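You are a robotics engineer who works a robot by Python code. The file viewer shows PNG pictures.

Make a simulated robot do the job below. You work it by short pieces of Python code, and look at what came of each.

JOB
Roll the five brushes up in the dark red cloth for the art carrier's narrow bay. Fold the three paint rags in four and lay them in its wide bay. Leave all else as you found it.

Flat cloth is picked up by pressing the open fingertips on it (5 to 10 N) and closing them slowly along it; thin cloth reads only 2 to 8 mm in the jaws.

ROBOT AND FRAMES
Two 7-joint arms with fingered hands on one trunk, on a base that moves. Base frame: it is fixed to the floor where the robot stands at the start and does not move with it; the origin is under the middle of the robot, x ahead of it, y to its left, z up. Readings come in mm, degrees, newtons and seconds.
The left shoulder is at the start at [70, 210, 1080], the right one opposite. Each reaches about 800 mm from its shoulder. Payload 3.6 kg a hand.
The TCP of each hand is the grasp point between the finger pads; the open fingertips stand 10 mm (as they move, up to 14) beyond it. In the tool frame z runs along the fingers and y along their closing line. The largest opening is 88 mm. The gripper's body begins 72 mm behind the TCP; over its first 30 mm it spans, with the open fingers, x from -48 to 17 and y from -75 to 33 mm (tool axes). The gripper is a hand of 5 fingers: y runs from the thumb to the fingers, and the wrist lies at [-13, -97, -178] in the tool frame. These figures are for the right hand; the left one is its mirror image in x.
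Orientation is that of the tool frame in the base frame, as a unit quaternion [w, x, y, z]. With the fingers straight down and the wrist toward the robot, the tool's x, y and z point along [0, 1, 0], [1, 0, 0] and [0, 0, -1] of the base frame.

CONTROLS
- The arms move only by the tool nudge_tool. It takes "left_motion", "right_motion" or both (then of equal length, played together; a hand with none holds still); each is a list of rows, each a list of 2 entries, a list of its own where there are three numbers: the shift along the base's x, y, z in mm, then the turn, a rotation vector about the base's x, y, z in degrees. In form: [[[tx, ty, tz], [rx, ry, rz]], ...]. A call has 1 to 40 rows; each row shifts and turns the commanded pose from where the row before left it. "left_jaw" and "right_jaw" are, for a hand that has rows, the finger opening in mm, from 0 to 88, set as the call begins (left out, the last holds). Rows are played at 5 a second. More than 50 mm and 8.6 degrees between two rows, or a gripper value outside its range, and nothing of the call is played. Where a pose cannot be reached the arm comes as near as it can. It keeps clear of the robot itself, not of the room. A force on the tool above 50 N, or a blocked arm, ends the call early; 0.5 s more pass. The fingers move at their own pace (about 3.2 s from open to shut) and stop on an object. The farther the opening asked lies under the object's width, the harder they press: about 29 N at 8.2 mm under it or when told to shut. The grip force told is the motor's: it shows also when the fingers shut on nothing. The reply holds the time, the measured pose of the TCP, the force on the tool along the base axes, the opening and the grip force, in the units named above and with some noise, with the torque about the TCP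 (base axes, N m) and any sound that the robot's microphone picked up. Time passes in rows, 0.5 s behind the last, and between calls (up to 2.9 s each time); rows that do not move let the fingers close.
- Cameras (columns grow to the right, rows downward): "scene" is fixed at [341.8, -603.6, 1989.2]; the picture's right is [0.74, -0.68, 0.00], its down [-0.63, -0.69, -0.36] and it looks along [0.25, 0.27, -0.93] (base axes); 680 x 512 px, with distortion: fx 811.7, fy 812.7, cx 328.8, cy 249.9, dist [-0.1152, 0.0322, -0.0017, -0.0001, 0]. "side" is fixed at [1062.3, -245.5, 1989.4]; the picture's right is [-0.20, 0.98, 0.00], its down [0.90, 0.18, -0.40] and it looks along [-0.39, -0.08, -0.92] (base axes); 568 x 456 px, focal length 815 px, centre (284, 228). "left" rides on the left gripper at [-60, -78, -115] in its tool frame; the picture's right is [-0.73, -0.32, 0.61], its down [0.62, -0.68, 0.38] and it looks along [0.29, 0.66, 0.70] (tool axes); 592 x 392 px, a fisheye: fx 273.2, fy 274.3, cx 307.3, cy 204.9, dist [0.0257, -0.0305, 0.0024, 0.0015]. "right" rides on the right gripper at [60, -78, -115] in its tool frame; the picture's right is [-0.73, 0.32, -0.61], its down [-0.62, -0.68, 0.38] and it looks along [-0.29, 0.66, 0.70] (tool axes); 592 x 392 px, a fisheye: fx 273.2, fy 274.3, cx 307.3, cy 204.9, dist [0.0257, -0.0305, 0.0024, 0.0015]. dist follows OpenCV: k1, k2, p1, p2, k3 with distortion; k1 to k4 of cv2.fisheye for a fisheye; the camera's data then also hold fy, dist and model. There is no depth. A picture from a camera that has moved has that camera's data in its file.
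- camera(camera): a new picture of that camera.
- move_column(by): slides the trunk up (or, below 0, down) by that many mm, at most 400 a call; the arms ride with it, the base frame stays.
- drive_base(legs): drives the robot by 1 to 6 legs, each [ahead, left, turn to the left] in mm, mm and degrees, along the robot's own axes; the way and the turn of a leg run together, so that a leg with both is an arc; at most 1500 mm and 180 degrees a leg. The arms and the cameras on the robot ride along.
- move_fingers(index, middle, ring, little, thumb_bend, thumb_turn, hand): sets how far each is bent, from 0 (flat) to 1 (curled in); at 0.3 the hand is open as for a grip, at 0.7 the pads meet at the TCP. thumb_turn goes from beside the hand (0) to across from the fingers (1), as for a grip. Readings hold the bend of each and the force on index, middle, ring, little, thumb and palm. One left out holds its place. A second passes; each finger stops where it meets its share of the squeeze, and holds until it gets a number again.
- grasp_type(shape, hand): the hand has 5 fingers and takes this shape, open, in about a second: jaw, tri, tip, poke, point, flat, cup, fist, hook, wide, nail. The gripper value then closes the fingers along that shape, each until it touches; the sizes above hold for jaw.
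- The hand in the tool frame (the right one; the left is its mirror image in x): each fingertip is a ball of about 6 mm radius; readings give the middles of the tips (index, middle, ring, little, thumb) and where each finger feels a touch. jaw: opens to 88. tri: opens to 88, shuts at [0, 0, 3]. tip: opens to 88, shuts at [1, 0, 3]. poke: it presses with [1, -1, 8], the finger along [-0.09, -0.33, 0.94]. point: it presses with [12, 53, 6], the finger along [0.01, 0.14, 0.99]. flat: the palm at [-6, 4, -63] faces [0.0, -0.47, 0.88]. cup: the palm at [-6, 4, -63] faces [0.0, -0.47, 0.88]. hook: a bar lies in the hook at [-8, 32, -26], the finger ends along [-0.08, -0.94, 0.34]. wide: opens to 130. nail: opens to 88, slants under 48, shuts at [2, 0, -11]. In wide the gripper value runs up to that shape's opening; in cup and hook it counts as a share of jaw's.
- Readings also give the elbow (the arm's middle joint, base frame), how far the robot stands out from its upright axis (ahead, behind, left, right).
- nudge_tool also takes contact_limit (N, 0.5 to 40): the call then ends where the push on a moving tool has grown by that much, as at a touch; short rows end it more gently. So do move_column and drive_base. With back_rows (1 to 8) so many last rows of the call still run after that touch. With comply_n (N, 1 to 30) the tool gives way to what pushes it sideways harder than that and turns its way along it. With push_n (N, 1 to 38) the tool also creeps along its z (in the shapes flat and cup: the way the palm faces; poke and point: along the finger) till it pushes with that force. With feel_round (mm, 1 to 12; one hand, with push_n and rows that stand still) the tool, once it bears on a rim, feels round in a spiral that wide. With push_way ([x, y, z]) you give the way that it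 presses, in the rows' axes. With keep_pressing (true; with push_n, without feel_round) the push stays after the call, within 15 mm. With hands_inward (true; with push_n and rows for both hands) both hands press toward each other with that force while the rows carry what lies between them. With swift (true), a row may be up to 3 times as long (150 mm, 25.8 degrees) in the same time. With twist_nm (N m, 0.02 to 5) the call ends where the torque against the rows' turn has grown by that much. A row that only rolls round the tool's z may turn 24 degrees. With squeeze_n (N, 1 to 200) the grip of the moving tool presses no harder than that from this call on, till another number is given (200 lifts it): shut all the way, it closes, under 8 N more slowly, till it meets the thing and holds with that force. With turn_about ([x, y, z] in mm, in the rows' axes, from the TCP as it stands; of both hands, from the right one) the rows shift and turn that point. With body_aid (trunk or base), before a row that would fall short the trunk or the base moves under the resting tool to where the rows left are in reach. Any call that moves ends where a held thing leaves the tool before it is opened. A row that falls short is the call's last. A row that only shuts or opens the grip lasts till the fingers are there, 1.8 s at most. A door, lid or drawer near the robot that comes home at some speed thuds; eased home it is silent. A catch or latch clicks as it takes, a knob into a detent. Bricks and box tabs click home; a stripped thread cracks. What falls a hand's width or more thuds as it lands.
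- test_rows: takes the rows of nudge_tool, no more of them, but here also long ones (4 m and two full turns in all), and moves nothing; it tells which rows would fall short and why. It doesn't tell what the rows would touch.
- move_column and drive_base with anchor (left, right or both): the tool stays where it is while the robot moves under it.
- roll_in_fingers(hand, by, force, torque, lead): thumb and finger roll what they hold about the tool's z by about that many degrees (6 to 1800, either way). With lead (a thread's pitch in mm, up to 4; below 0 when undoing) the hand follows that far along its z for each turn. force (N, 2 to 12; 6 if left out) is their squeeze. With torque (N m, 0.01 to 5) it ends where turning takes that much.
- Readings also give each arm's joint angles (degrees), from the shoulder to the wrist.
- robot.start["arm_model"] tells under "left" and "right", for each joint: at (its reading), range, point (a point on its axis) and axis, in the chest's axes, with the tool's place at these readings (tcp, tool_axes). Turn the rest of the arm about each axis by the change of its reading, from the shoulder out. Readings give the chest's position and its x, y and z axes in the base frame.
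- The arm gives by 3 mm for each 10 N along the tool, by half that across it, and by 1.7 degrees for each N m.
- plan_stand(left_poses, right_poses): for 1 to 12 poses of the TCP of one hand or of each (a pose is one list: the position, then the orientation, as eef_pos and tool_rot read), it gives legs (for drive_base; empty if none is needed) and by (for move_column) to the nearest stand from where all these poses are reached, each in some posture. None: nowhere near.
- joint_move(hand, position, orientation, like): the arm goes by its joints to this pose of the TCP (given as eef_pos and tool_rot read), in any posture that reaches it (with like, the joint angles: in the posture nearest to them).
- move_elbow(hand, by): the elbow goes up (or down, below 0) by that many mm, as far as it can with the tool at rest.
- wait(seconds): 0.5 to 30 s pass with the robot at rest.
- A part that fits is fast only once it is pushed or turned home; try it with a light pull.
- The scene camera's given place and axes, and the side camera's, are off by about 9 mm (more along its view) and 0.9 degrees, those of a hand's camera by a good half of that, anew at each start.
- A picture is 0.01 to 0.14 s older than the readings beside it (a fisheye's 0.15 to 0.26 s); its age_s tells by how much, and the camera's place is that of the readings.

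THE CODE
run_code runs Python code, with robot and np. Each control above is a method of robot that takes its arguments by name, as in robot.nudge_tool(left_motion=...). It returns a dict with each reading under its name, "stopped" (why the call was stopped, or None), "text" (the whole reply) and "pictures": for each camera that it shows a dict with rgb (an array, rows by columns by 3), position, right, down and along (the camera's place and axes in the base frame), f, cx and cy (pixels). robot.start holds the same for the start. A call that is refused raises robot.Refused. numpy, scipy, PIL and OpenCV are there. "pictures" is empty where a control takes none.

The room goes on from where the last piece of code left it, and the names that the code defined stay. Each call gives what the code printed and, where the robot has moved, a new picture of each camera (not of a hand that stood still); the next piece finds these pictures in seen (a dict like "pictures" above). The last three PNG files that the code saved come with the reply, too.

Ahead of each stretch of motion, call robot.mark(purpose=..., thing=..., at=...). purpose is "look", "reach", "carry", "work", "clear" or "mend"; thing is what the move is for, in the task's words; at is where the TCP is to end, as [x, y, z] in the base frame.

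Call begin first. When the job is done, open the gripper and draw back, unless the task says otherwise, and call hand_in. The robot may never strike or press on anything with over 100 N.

Request:
begin()

```text
The code runs in /workdir/runs/start0.
t: 0.0
left_eef_pos: [407.3, -50.9, 980.0]
left_tool_rot: [-0.001, 0.707, 0.708, -0.001]
left_contact_force: [0.0, 0.0, 0.0]
left_moment: [0.0, 0.0, 0.0]
left_gripper_width: 87.8
left_gripper_force: 0.0
left_shape: jaw
left_bend: [0.3, 0.3, 0.3, 0.3, 0.3, 0.97]
left_finger forces: [0.0, 0.0, 0.0, 0.1, 0.1, 0.1]
left_fingertips: [[-5.2, 49.3, 1.9], [9.2, 49.8, 2.7], [22.8, 50.7, -0.1], [35.5, 48.1, -16.3], [-0.2, -49.7, 1.2]]
left_joint angles: [134.1, 8.0, -111.7, 119.3, 86.0, -68.5, 110.8]
left_elbow: [298.0, 226.0, 1287.0]
right_eef_pos: [315.2, -424.4, 983.7]
right_tool_rot: [-0.001, 0.707, 0.707, 0.001]
right_contact_force: [0.0, 0.0, 0.0]
right_moment: [0.0, 0.0, 0.0]
right_gripper_width: 87.6
right_gripper_force: 0.1
right_shape: jaw
right_bend: [0.3, 0.3, 0.3, 0.3, 0.3, 0.97]
right_finger forces: [0.0, 0.1, 0.0, 0.1, 0.0, 0.0]
right_fingertips: [[5.2, 49.0, 1.8], [-9.4, 49.7, 2.9], [-23.3, 49.5, 0.1], [-35.1, 47.9, -15.9], [0.1, -49.7, 0.8]]
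right_joint angles: [-64.3, 62.0, 92.4, 135.5, 88.2, -80.9, 17.7]
right_elbow: [-37.0, -495.0, 1030.0]
trunk travel left (down, up): [-616.0, 324.0]
robot x, y, heading: [0.5, -0.4, -0.0]
stands out: [470.0, 270.0, 300.0, 560.0]
chest position: [1.6, -1.8, 1080.3]
chest axes: [[1.0, 0.0, -0.0014], [0.0, 1.0, 0.0017], [0.0014, -0.0017, 1.0]]
at 0 s; pictures: scene, right, left, side
```

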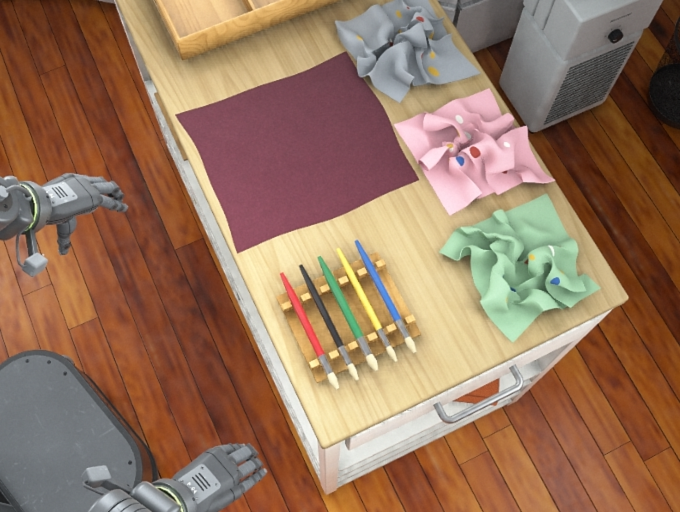

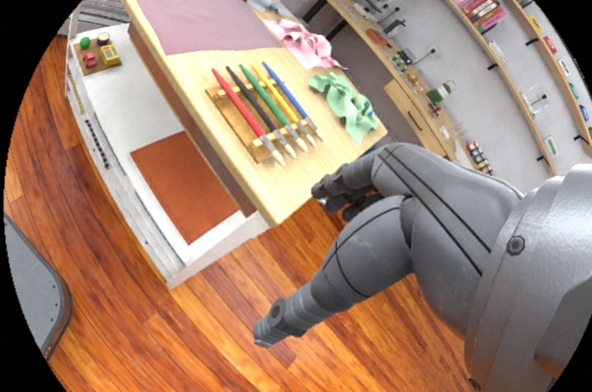

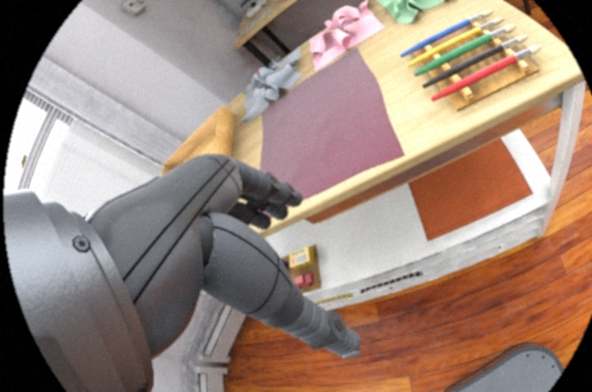

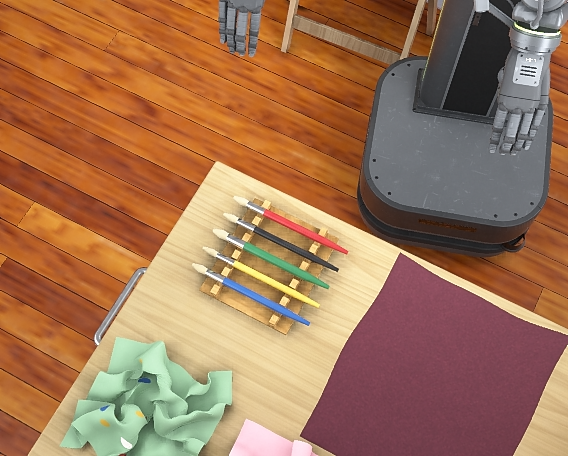

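```python
import numpy as np, cv2
from PIL import Image
s=robot.start
print(s.keys())
for k,v in s['pictures'].items():
    print(k,{a:(b if a!='rgb' else b.shape) for a,b in v.items()})
print(s['arm_model'])
print(s['text'])
for k in ['scene','side']:
    im=Image.fromarray(s['pictures'][k]['rgb']); im.resize((im.width*2,im.height*2),Image.LANCZOS).save(f'{k}2.png')
```

```text
dict_keys(['stopped', 'text', 't', 'left_eef_pos', 'left_tool_rot', 'left_contact_force', 'left_moment', 'left_gripper_width', 'left_gripper_force', 'left_shape', 'left_bend', 'left_finger forces', 'left_fingertips', 'left_joint angles', 'left_elbow', 'right_eef_pos', 'right_tool_rot', 'right_contact_force', 'right_moment', 'right_gripper_width', 'right_gripper_force', 'right_shape', 'right_bend', 'right_finger forces', 'right_fingertips', 'right_joint angles', 'right_elbow', 'trunk travel left (down, up)', 'robot x, y, heading', 'stands out', 'chest position', 'chest axes', 'pictures', 'arm_model'])
scene {'position': array([ 341.8, -603.6, 1989.2]), 'right': array([ 0.7367, -0.6762,  0.    ]), 'down': array([-0.6297, -0.6859, -0.3648]), 'along': array([ 0.2467,  0.2687, -0.9311]), 'f': 811.7, 'cx': 328.8, 'cy': 249.9, 'fy': 812.7, 'dist': array([-1.152e-01,  3.220e-02, -1.700e-03, -1.000e-04,  0.000e+00]), 'model': 'radial', 'age_s': 0.107, 'rgb': (512, 680, 3)}
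right {'position': array([ 237.5, -364.5, 1097.5]), 'right': array([ 0.3226, -0.7267,  0.6065]), 'down': array([-0.6814, -0.6231, -0.3841]), 'along': array([ 0.6571, -0.2893, -0.6961]), 'f': 273.2, 'cx': 307.3, 'cy': 204.9, 'fy': 274.3, 'dist': array([ 0.0257, -0.0305,  0.0024,  0.0015]), 'model': 'fisheye', 'age_s': 0.244, 'rgb': (392, 592, 3)}
left {'position': array([ 329.4, -110.8, 1094.8]), 'right': array([-0.3225, -0.7264, -0.607 ]), 'down': array([-0.6831,  0.6225, -0.382 ]), 'along': array([ 0.6552,  0.2914, -0.6969]), 'f': 273.2, 'cx': 307.3, 'cy': 204.9, 'fy': 274.3, 'dist': array([ 0.0257, -0.0305,  0.0024,  0.0015]), 'model': 'fisheye', 'age_s': 0.183, 'rgb': (392, 592, 3)}
side {'position': array([1062.3, -245.5, 1989.4]), 'right': array([-0.1956,  0.9807,  0.    ]), 'down': array([ 0.8993,  0.1794, -0.3989]), 'along': array([-0.3912, -0.078 , -0.917 ]), 'f': 815.4, 'cx': 284.0, 'cy': 228.0, 'age_s': 0.063, 'rgb': (456, 568, 3)}
{'left': {'at': [134.07, 8.03, -111.73, 119.31, 86.01, -68.52, 110.79], 'range': [[-66.0, 170.0], [-23.0, 147.0], [-147.0, 147.0], [2.0, 144.0], [-164.0, 164.0], [-81.0, 81.0], [-172.0, 172.0]], 'point': [[68.4, 144.2, 0.0], [68.4, 212.1, -0.1], [133.8, 225.0, 63.3], [296.6, 228.5, 206.3], [315.8, 137.8, 175.8], [307.5, -34.8, 79.0], [340.6, -34.8, 35.0]], 'axis': [[0.0, -1.0, 0.0017], [-0.6966, 0.0012, 0.7175], [-0.7105, -0.1408, -0.6895], [0.61, 0.3655, -0.7031], [0.0417, 0.8713, 0.4891], [-0.747, 0.3522, -0.5638], [-0.6021, 0.0009, 0.7984]], 'slides': [False, False, False, False, False, False, False], 'tcp': [404.5, -47.7, -98.8], 'tool_axes': [[-0.0018, 1.0, -0.0025], [1.0, 0.0018, 0.0004], [0.0004, -0.0025, -1.0]]}, 'right': {'at': [-64.29, 61.97, 92.36, 135.46, 88.24, -80.85, 17.68], 'range': [[-66.0, 170.0], [-23.0, 147.0], [-147.0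, 147.0], [2.0, 144.0], [-164.0, 164.0], [-81.0, 81.0], [-172.0, 172.0]], 'point': [[68.4, -140.6, 0.5], [68.4, -208.5, 0.6], [29.5, -289.8, -18.1], [-38.8, -493.0, -49.4], [47.5, -492.8, -3.8], [215.0, -433.3, 83.5], [248.2, -433.3, 39.6]], 'axis': [[0.0, -1.0, 0.0017], [-0.4352, 0.0015, 0.9003], [-0.4231, -0.883, -0.2031], [-0.4676, 0.0208, 0.8837], [0.8459, 0.3006, 0.4405], [0.242, -0.9524, 0.1852], [0.6037, -0.0016, -0.7972]], 'slides': [False, False, False, False, False, False, False], 'tcp': [312.3, -421.0, -94.2], 'tool_axes': [[0.0002, 1.0, -0.0019], [1.0, -0.0002, 0.0023], [0.0023, -0.0019, -1.0]]}}
t: 0.0
left_eef_pos: [407.3, -50.9, 980.0]
left_tool_rot: [-0.001, 0.707, 0.708, -0.001]
left_contact_force: [0.0, 0.0, 0.0]
left_moment: [0.0, 0.0, 0.0]
left_gripper_width: 87.8
left_gripper_force: 0.0
left_shape: jaw
left_bend: [0.3, 0.3, 0.3, 0.3, 0.3, 0.97]
left_finger forces: [0.0, 0.0, 0.0, 0.1, 0.1, 0.1]
left_fingertips: [[-5.2, 49.3, 1.9], [9.2, 49.8, 2.7], [22.8, 50.7, -0.1], [35.5, 48.1, -16.3], [-0.2, -49.7, 1.2]]
left_joint angles: [134.1, 8.0, -111.7, 119.3, 86.0, -68.5, 110.8]
left_elbow: [298.0, 226.0, 1287.0]
right_eef_pos: [315.2, -424.4, 983.7]
right_tool_rot: [-0.001, 0.707, 0.707, 0.001]
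right_contact_force: [0.0, 0.0, 0.0]
right_moment: [0.0, 0.0, 0.0]
right_gripper_width: 87.6
right_gripper_force: 0.1
right_shape: jaw
right_bend: [0.3, 0.3, 0.3, 0.3, 0.3, 0.97]
right_finger forces: [0.0, 0.1, 0.0, 0.1, 0.0, 0.0]
right_fingertips: [[5.2, 49.0, 1.8], [-9.4, 49.7, 2.9], [-23.3, 49.5, 0.1], [-35.1, 47.9, -15.9], [0.1, -49.7, 0.8]]
right_joint angles: [-64.3, 62.0, 92.4, 135.5, 88.2, -80.9, 17.7]
right_elbow: [-37.0, -495.0, 1030.0]
trunk travel left (down, up): [-616.0, 324.0]
robot x, y, heading: [0.5, -0.4, -0.0]
stands out: [470.0, 270.0, 300.0, 560.0]
chest position: [1.6, -1.8, 1080.3]
chest axes: [[1.0, 0.0, -0.0014], [0.0, 1.0, 0.0017], [0.0014, -0.0017, 1.0]]
at 0 s; pictures: scene2.png, side2.png
```

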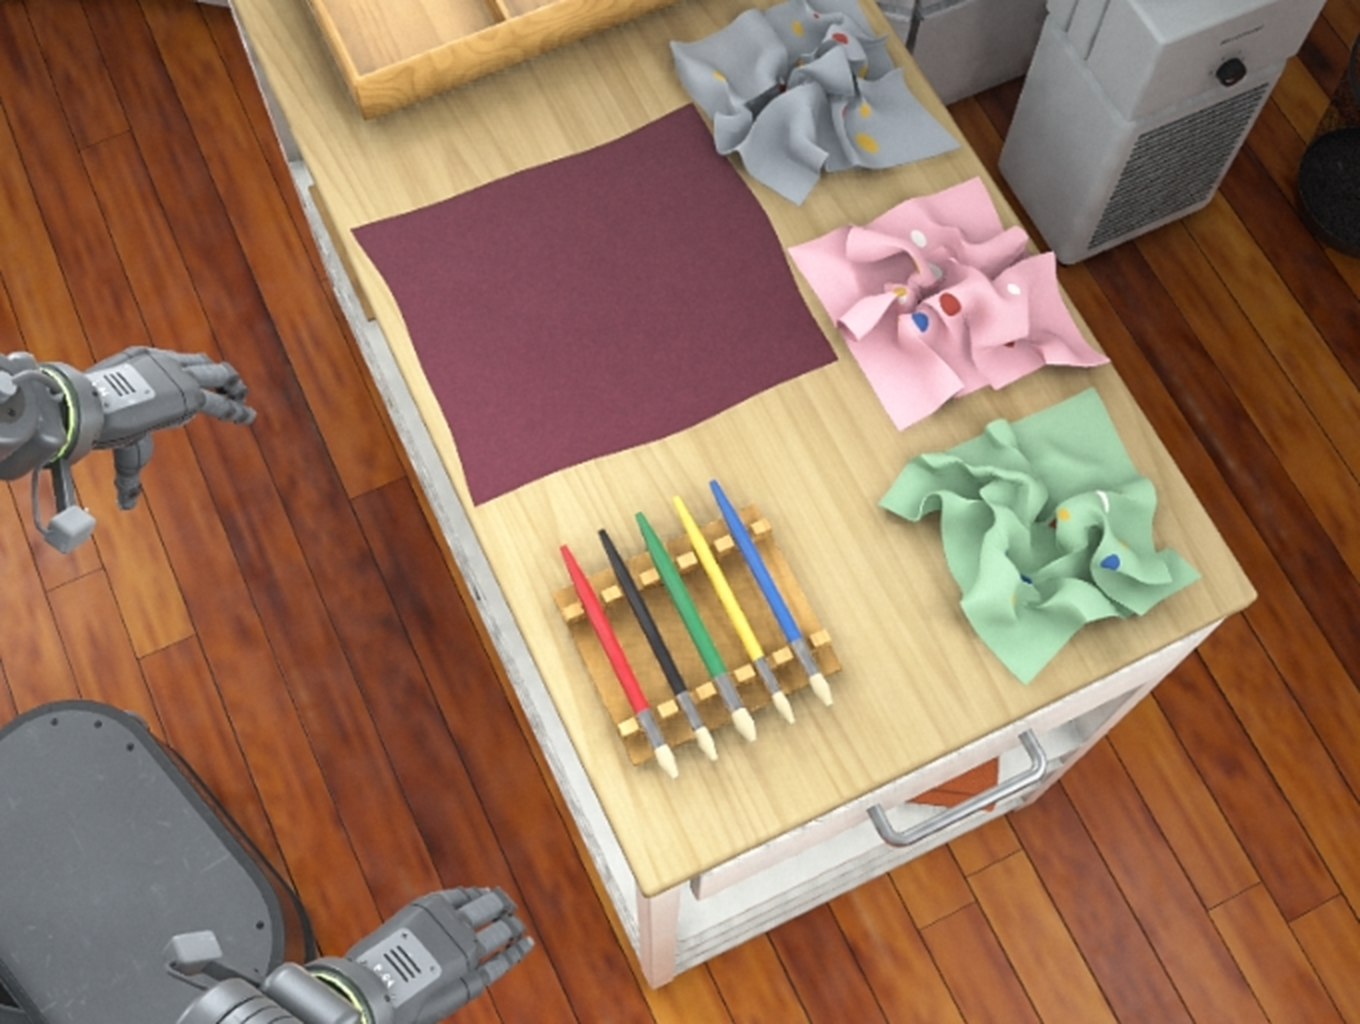

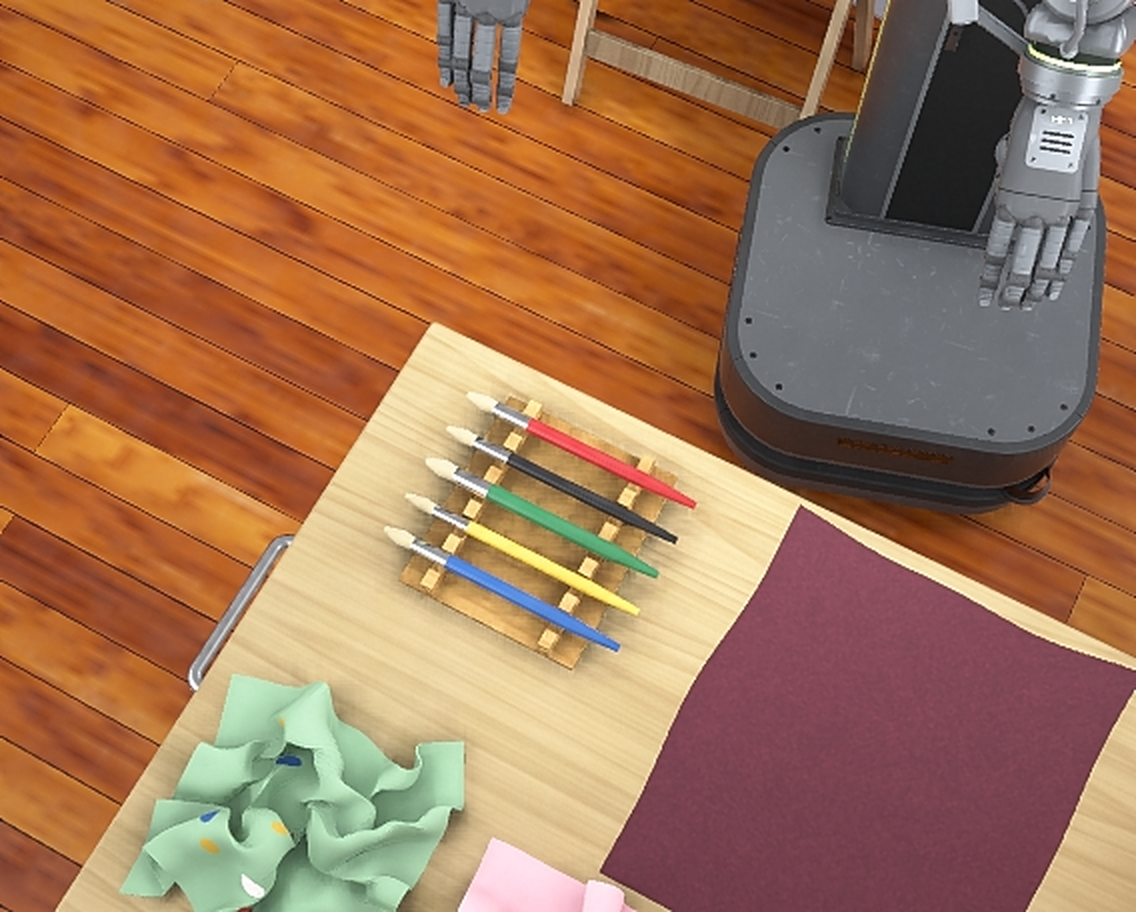

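```python
import numpy as np, cv2
from PIL import Image, ImageDraw
from scipy.spatial.transform import Rotation as Rot
np.set_printoptions(precision=1,suppress=True,linewidth=150)
P0=robot.start['pictures']
def Kof(c): return np.array([[c['f'],0,c['cx']],[0,c.get('fy',c['f']),c['cy']],[0,0,1.]])
def Rof(c): return np.array([c['right'],c['down'],c['along']],float)
def ray(c,uv):
    uv=np.array(uv,float).reshape(-1,1,2); K=Kof(c)
    m=c.get('model')
    if m=='fisheye':
        x=(uv[:,0,0]-K[0,2])/K[0,0]; y=(uv[:,0,1]-K[1,2])/K[1,1]
        rd=np.hypot(x,y); th=rd.copy(); k=c['dist']
        for _ in range(20):
            f=th*(1+k[0]*th**2+k[1]*th**4+k[2]*th**6+k[3]*th**8)-rd
            df=1+3*k[0]*th**2+5*k[1]*th**4+7*k[2]*th**6+9*k[3]*th**8
            th=th-f/df
        s=np.sin(th)/np.maximum(rd,1e-9)
        d=np.c_[x*s,y*s,np.cos(th)]
    else:
        n=cv2.undistortPoints(uv,K,np.array(c['dist'],float) if m else np.zeros(5)).reshape(-1,2)
        d=np.c_[n,np.ones(len(n))]
    d=d@Rof(c); return d/np.linalg.norm(d,axis=1,keepdims=True)
def proj(c,P):
    P=np.array(P,float).reshape(-1,3); q=(P-c['position'])@Rof(c).T; K=Kof(c); m=c.get('model')
    if m=='fisheye':
        r=np.hypot(q[:,0],q[:,1]); th=np.arctan2(r,q[:,2]); k=c['dist']
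        rd=th*(1+k[0]*th**2+k[1]*th**4+k[2]*th**6+k[3]*th**8)
        return np.c_[K[0,0]*rd*q[:,0]/np.maximum(r,1e-9)+K[0,2],K[1,1]*rd*q[:,1]/np.maximum(r,1e-9)+K[1,2]]
    return cv2.projectPoints(q,np.zeros(3),np.zeros(3),K,np.array(c['dist'],float) if m else np.zeros(5))[0].reshape(-1,2)
def onz(c,uv,z):
    d=ray(c,uv); t=(z-c['position'][2])/d[:,2]; return c['position']+d*t[:,None]
def tri(*obs):
    A=np.zeros((3,3));b=np.zeros(3);L=[]
    for c,uv in obs:
        d=ray(c,uv)[0]; M=np.eye(3)-np.outer(d,d); A+=M; b+=M@c['position']; L.append((M,c['position']))
    p=np.linalg.solve(A,b); return p,[round(float(np.linalg.norm(M@(p-o))),1) for M,o in L]
def crop(c,box,s=4,name='crop.png',grid=20):
    im=Image.fromarray(c['rgb']).crop(box); im=im.resize((im.width*s,im.height*s),Image.BICUBIC)
    d=ImageDraw.Draw(im)
    if grid:
        for x in range((box[0]//grid+1)*grid,box[2],grid):
            d.line([((x-box[0]+.5)*s,0),((x-box[0]+.5)*s,8)],fill='cyan'); d.text(((x-box[0]+.5)*s+2,8),str(x),fill='cyan')
        for y in range((box[1]//grid+1)*grid,box[3],grid):
            d.line([(0,(y-box[1]+.5)*s),(8,(y-box[1]+.5)*s)],fill='cyan'); d.text((10,(y-box[1]+.5)*s-5),str(y),fill='cyan')
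    im.save(name); return im
sc,sd=P0['scene'],P0['side']
h=lambda u,v:((u+.5)/2-.5-.25,(v+.5)/2-.5-.25)
pairs={'tablecorner':((648,893),(432,322)),'cloth near right':((476,506),(801,505)),'cloth far right':((838,358),(601,875)),
'red end':((565,547),(696,505)),'blue end':((714,482),(620,648)),'red tip':((675,777),(467,395)),'blue tip':((830,704),(384,530)),'pink':((901,430),(492,838)),'green':((1026,684),(232,675))}
for k,(a,b) in pairs.items(): print(k,*tri((sc,h(*a)),(sd,h(*b))))
for k in ['left','right']:
    im=Image.fromarray(P0[k]['rgb']); im.resize((im.width*2,im.height*2),Image.LANCZOS).save(f'{k}2.png')
```

```text
tablecorner [ 448.2 -481.2  784.3] [3.6, 3.6]
cloth near right [ 551.4 -158.8  780.1] [0.4, 0.4]
cloth far right [ 864.2 -259.4  766.8] [1.6, 1.6]
red end [ 576.7 -240.6  802.7] [0.2, 0.2]
blue end [ 700.9 -277.8  797.1] [0.3, 0.3]
red tip [ 518.2 -434.3  805.5] [3.6, 3.6]
blue tip [ 642.5 -472.2  801. ] [4.1, 4.1]
pink [ 854.2 -342.9  771.8] [2.1, 2.1]
green [ 772.1 -562.2  776.2] [4.6, 4.6]
at 0 s; pictures: left2.png, right2.png
```

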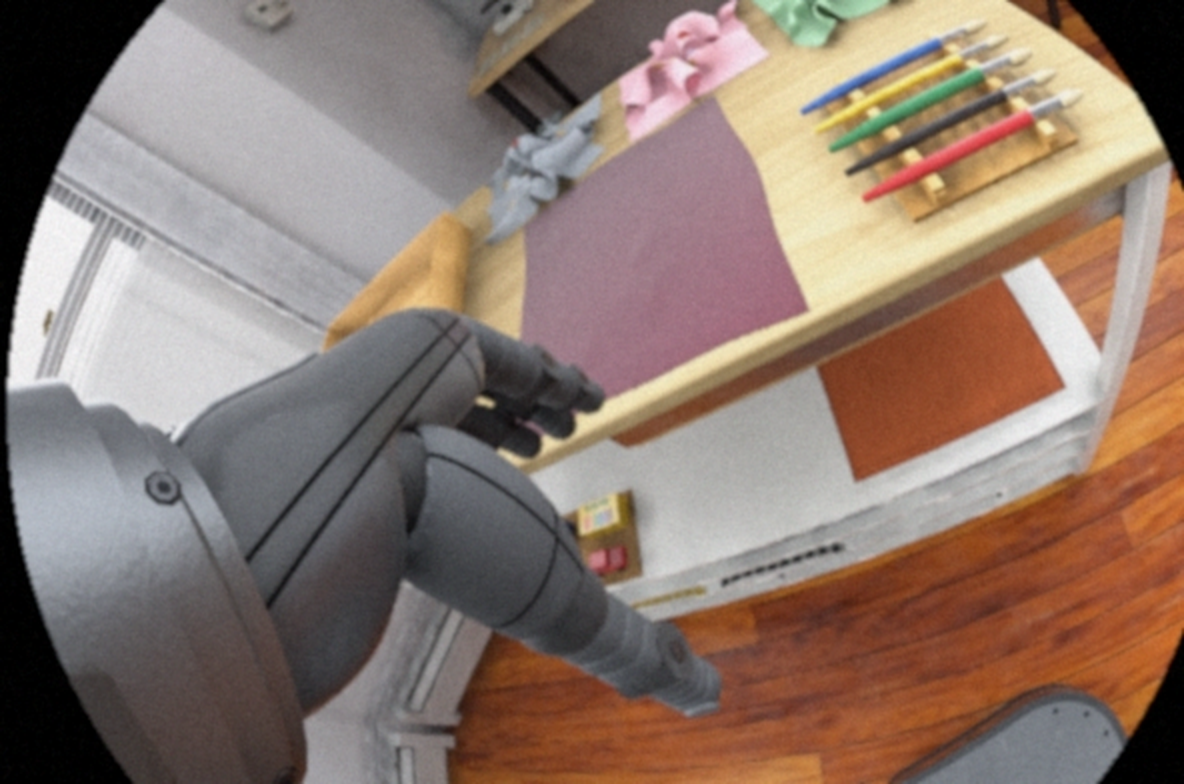

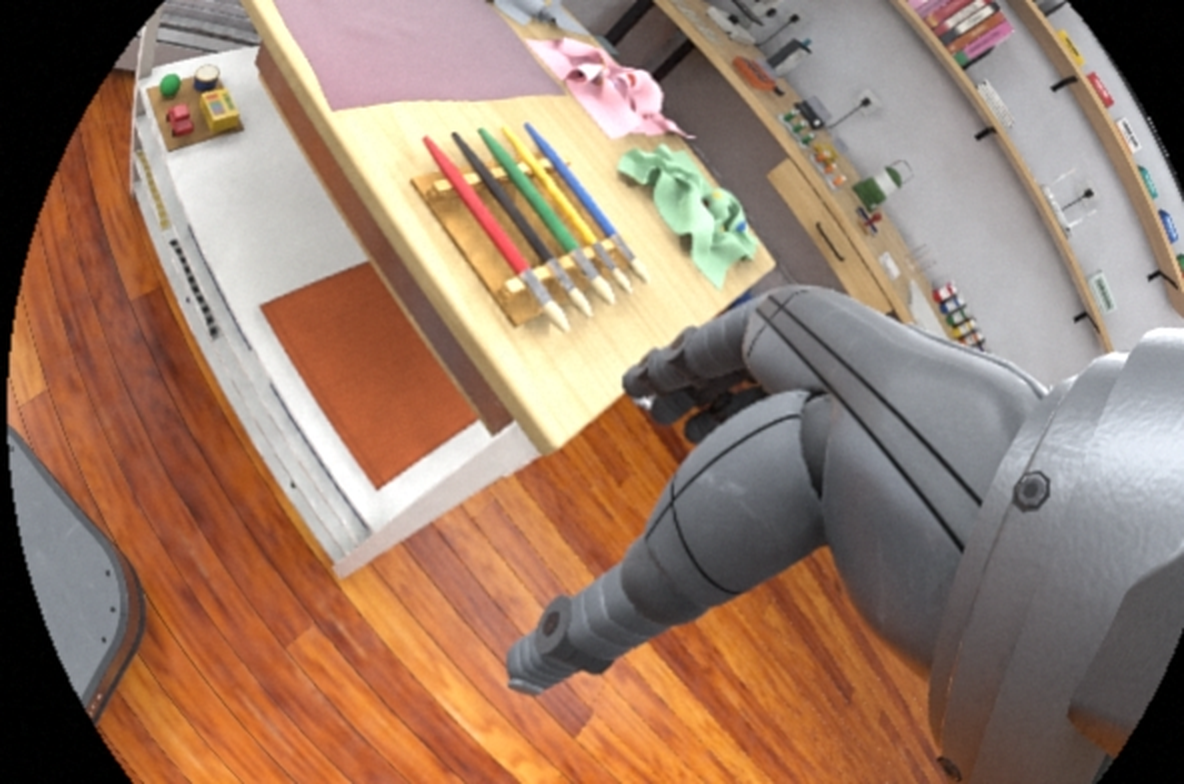

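```python
import time
def avgcam(name,n=6):
    L=[robot.camera(camera=name)['pictures'][name] for _ in range(n)]
    c=dict(L[-1]); c['rgb']=np.mean([l['rgb'].astype(float) for l in L],0).round().astype(np.uint8); return c
t0=time.time()
A0={k:avgcam(k,4) for k in ['scene','side','left','right']}
print(time.time()-t0)
crop(A0['scene'],(230,200,460,460),5,'a.png',10)
crop(A0['side'],(170,140,420,360),5,'b.png',10)
crop(A0['right'],(150,0,400,240),5,'c.png',10)
```

```text
7.69301438331604
at 0 s; pictures: a.png, b.png, c.png
```

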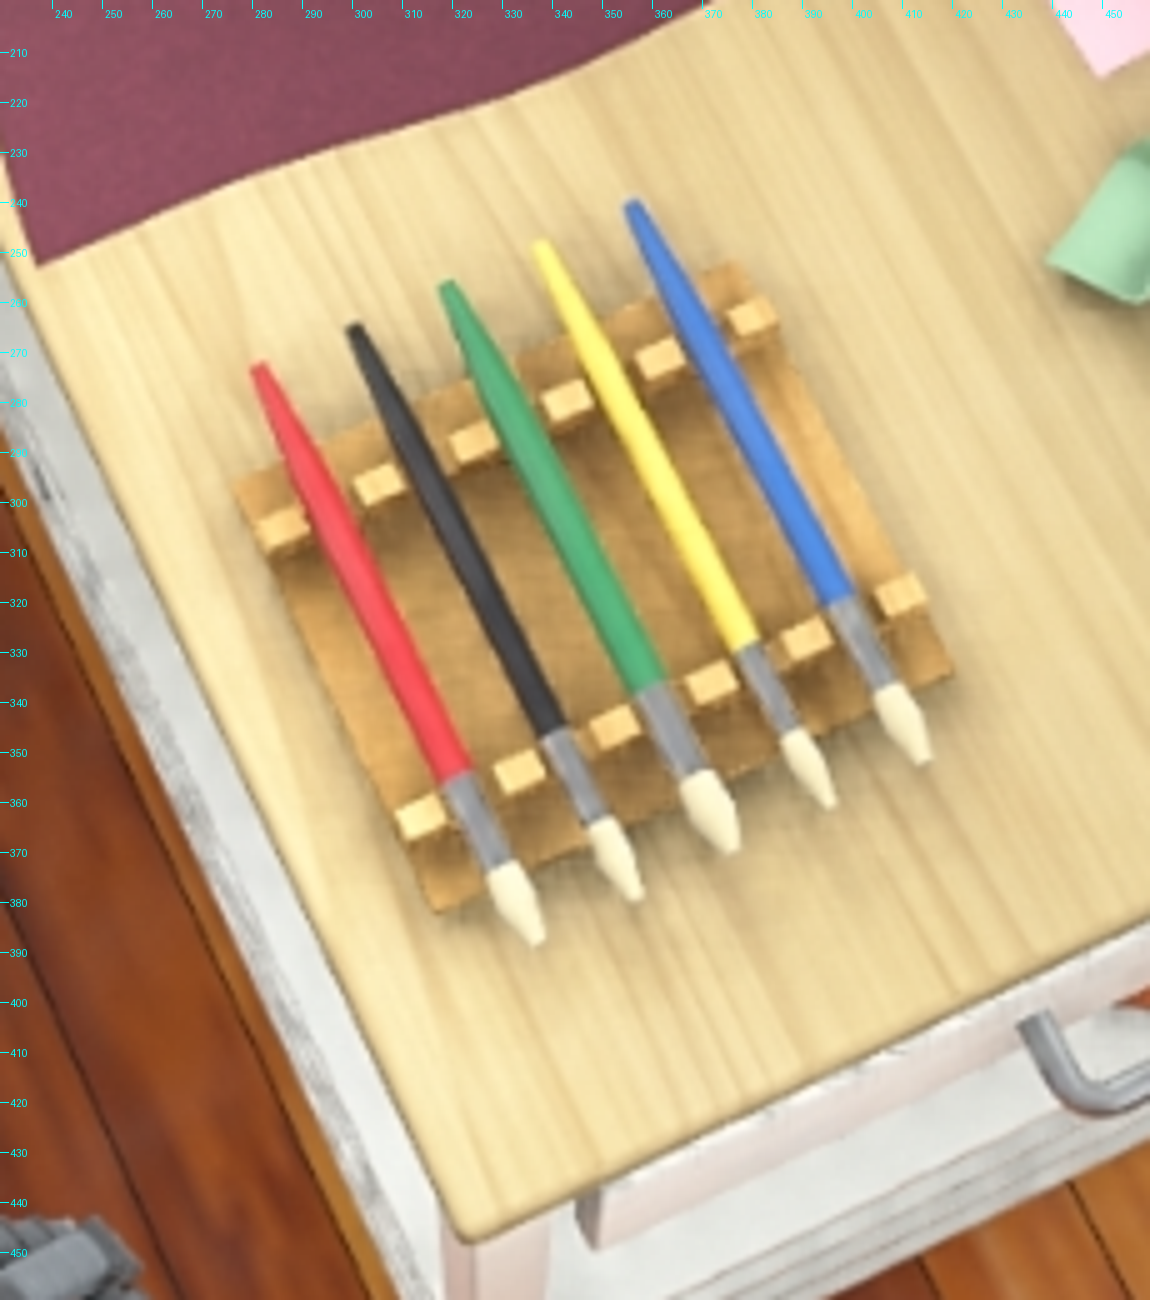

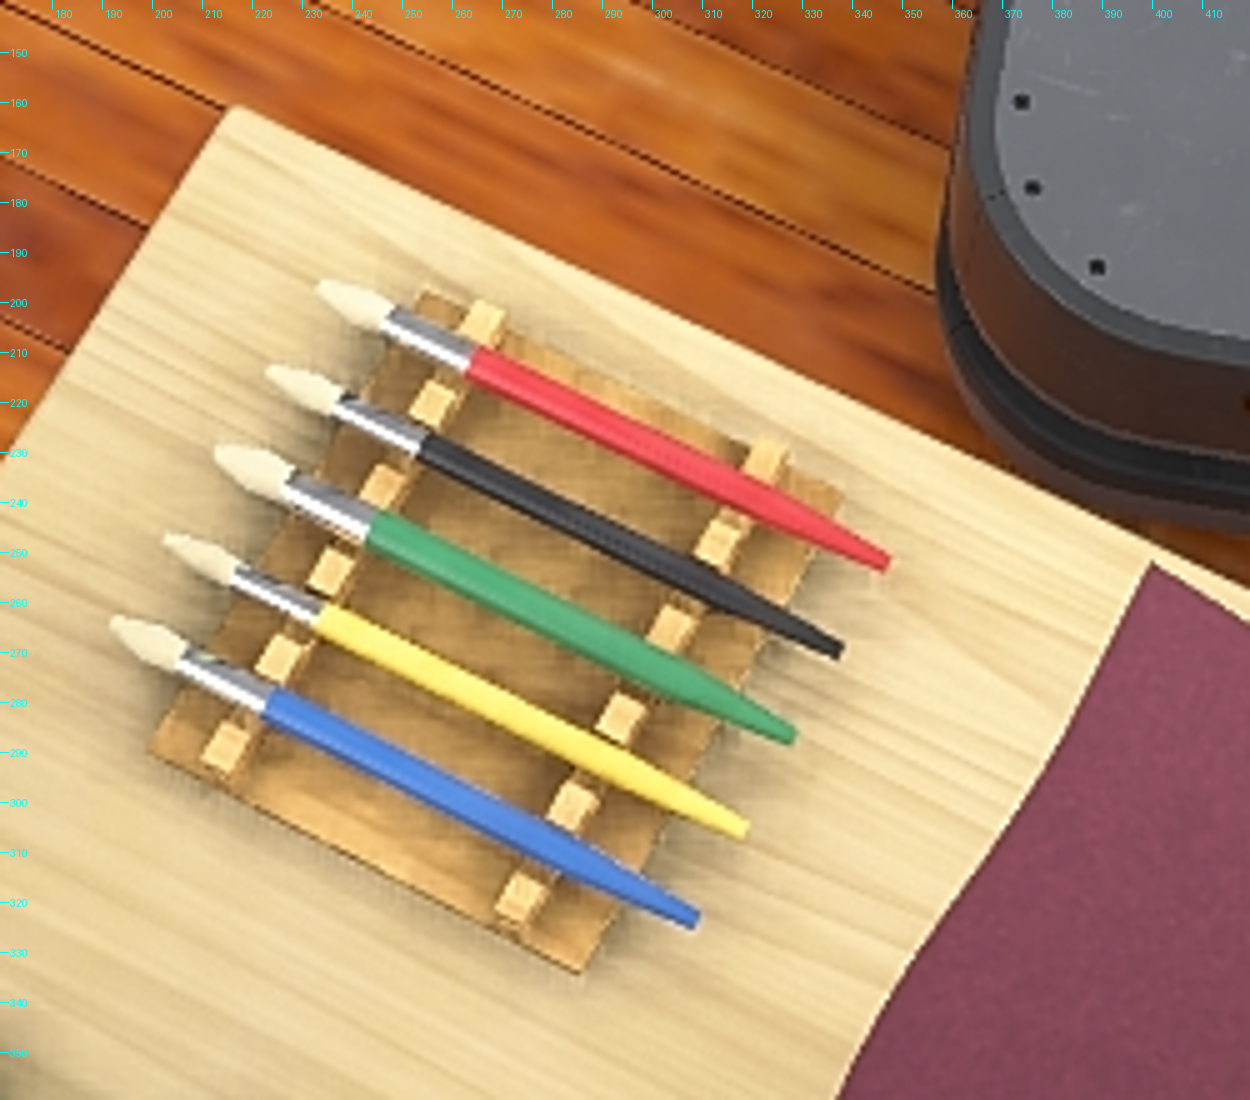

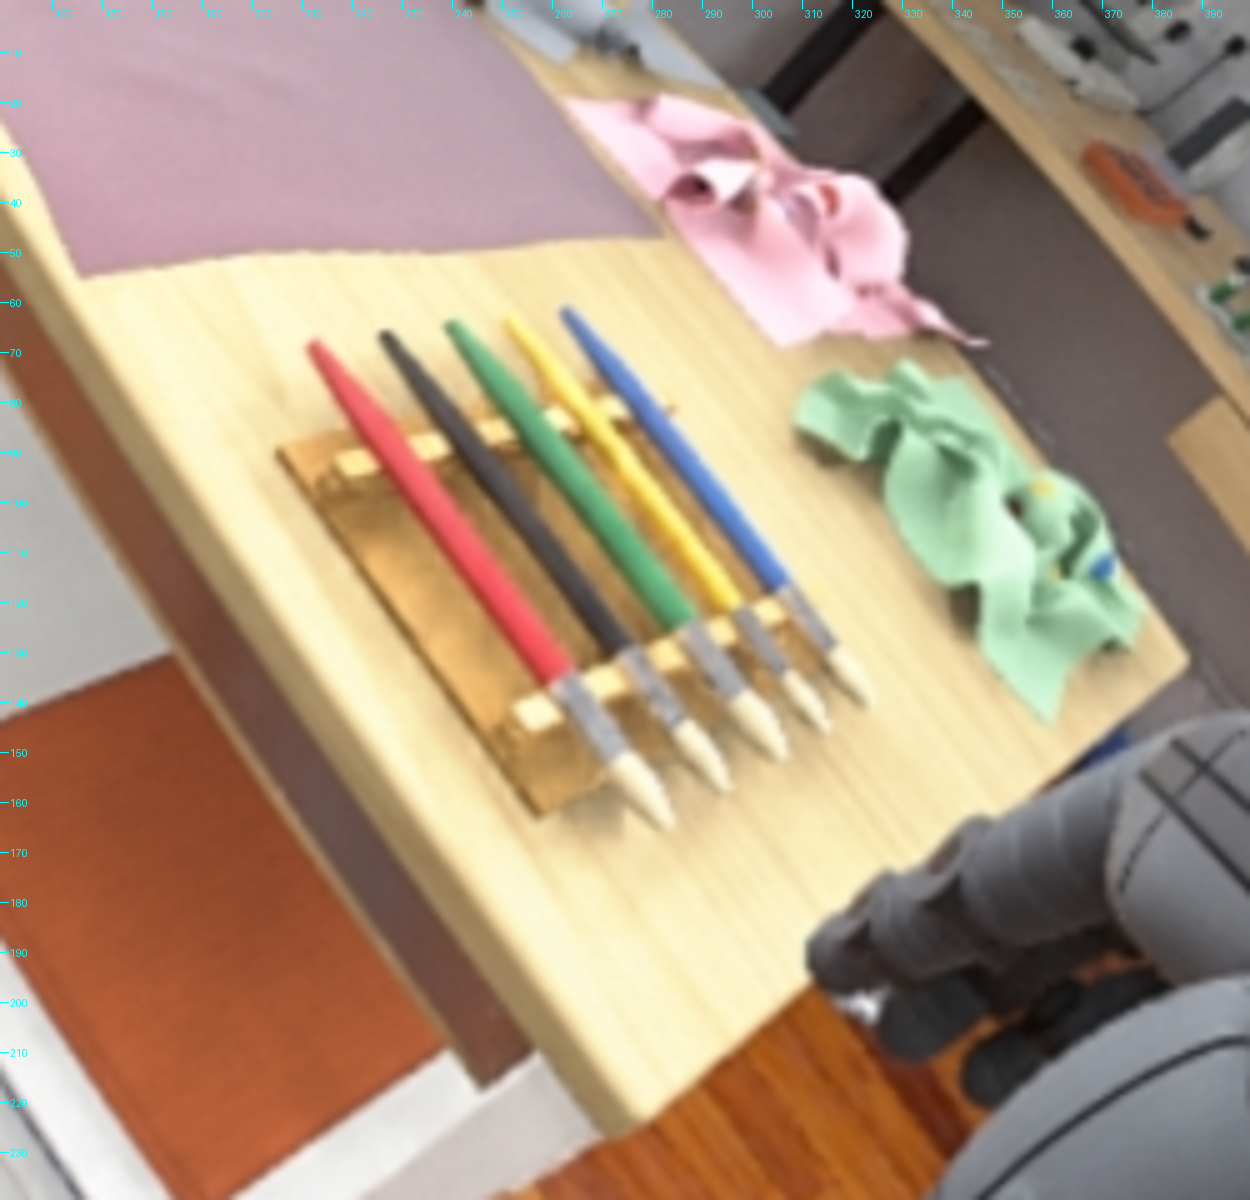

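```python
crop(A0['left'],(230,0,560,200),4,'a.png',10)
crop(A0['scene'],(140,0,500,270),4,'b.png',10)
crop(A0['scene'],(380,70,640,350),5,'c.png',10)
```

```text
at 0 s; pictures: a.png, b.png, c.png
```

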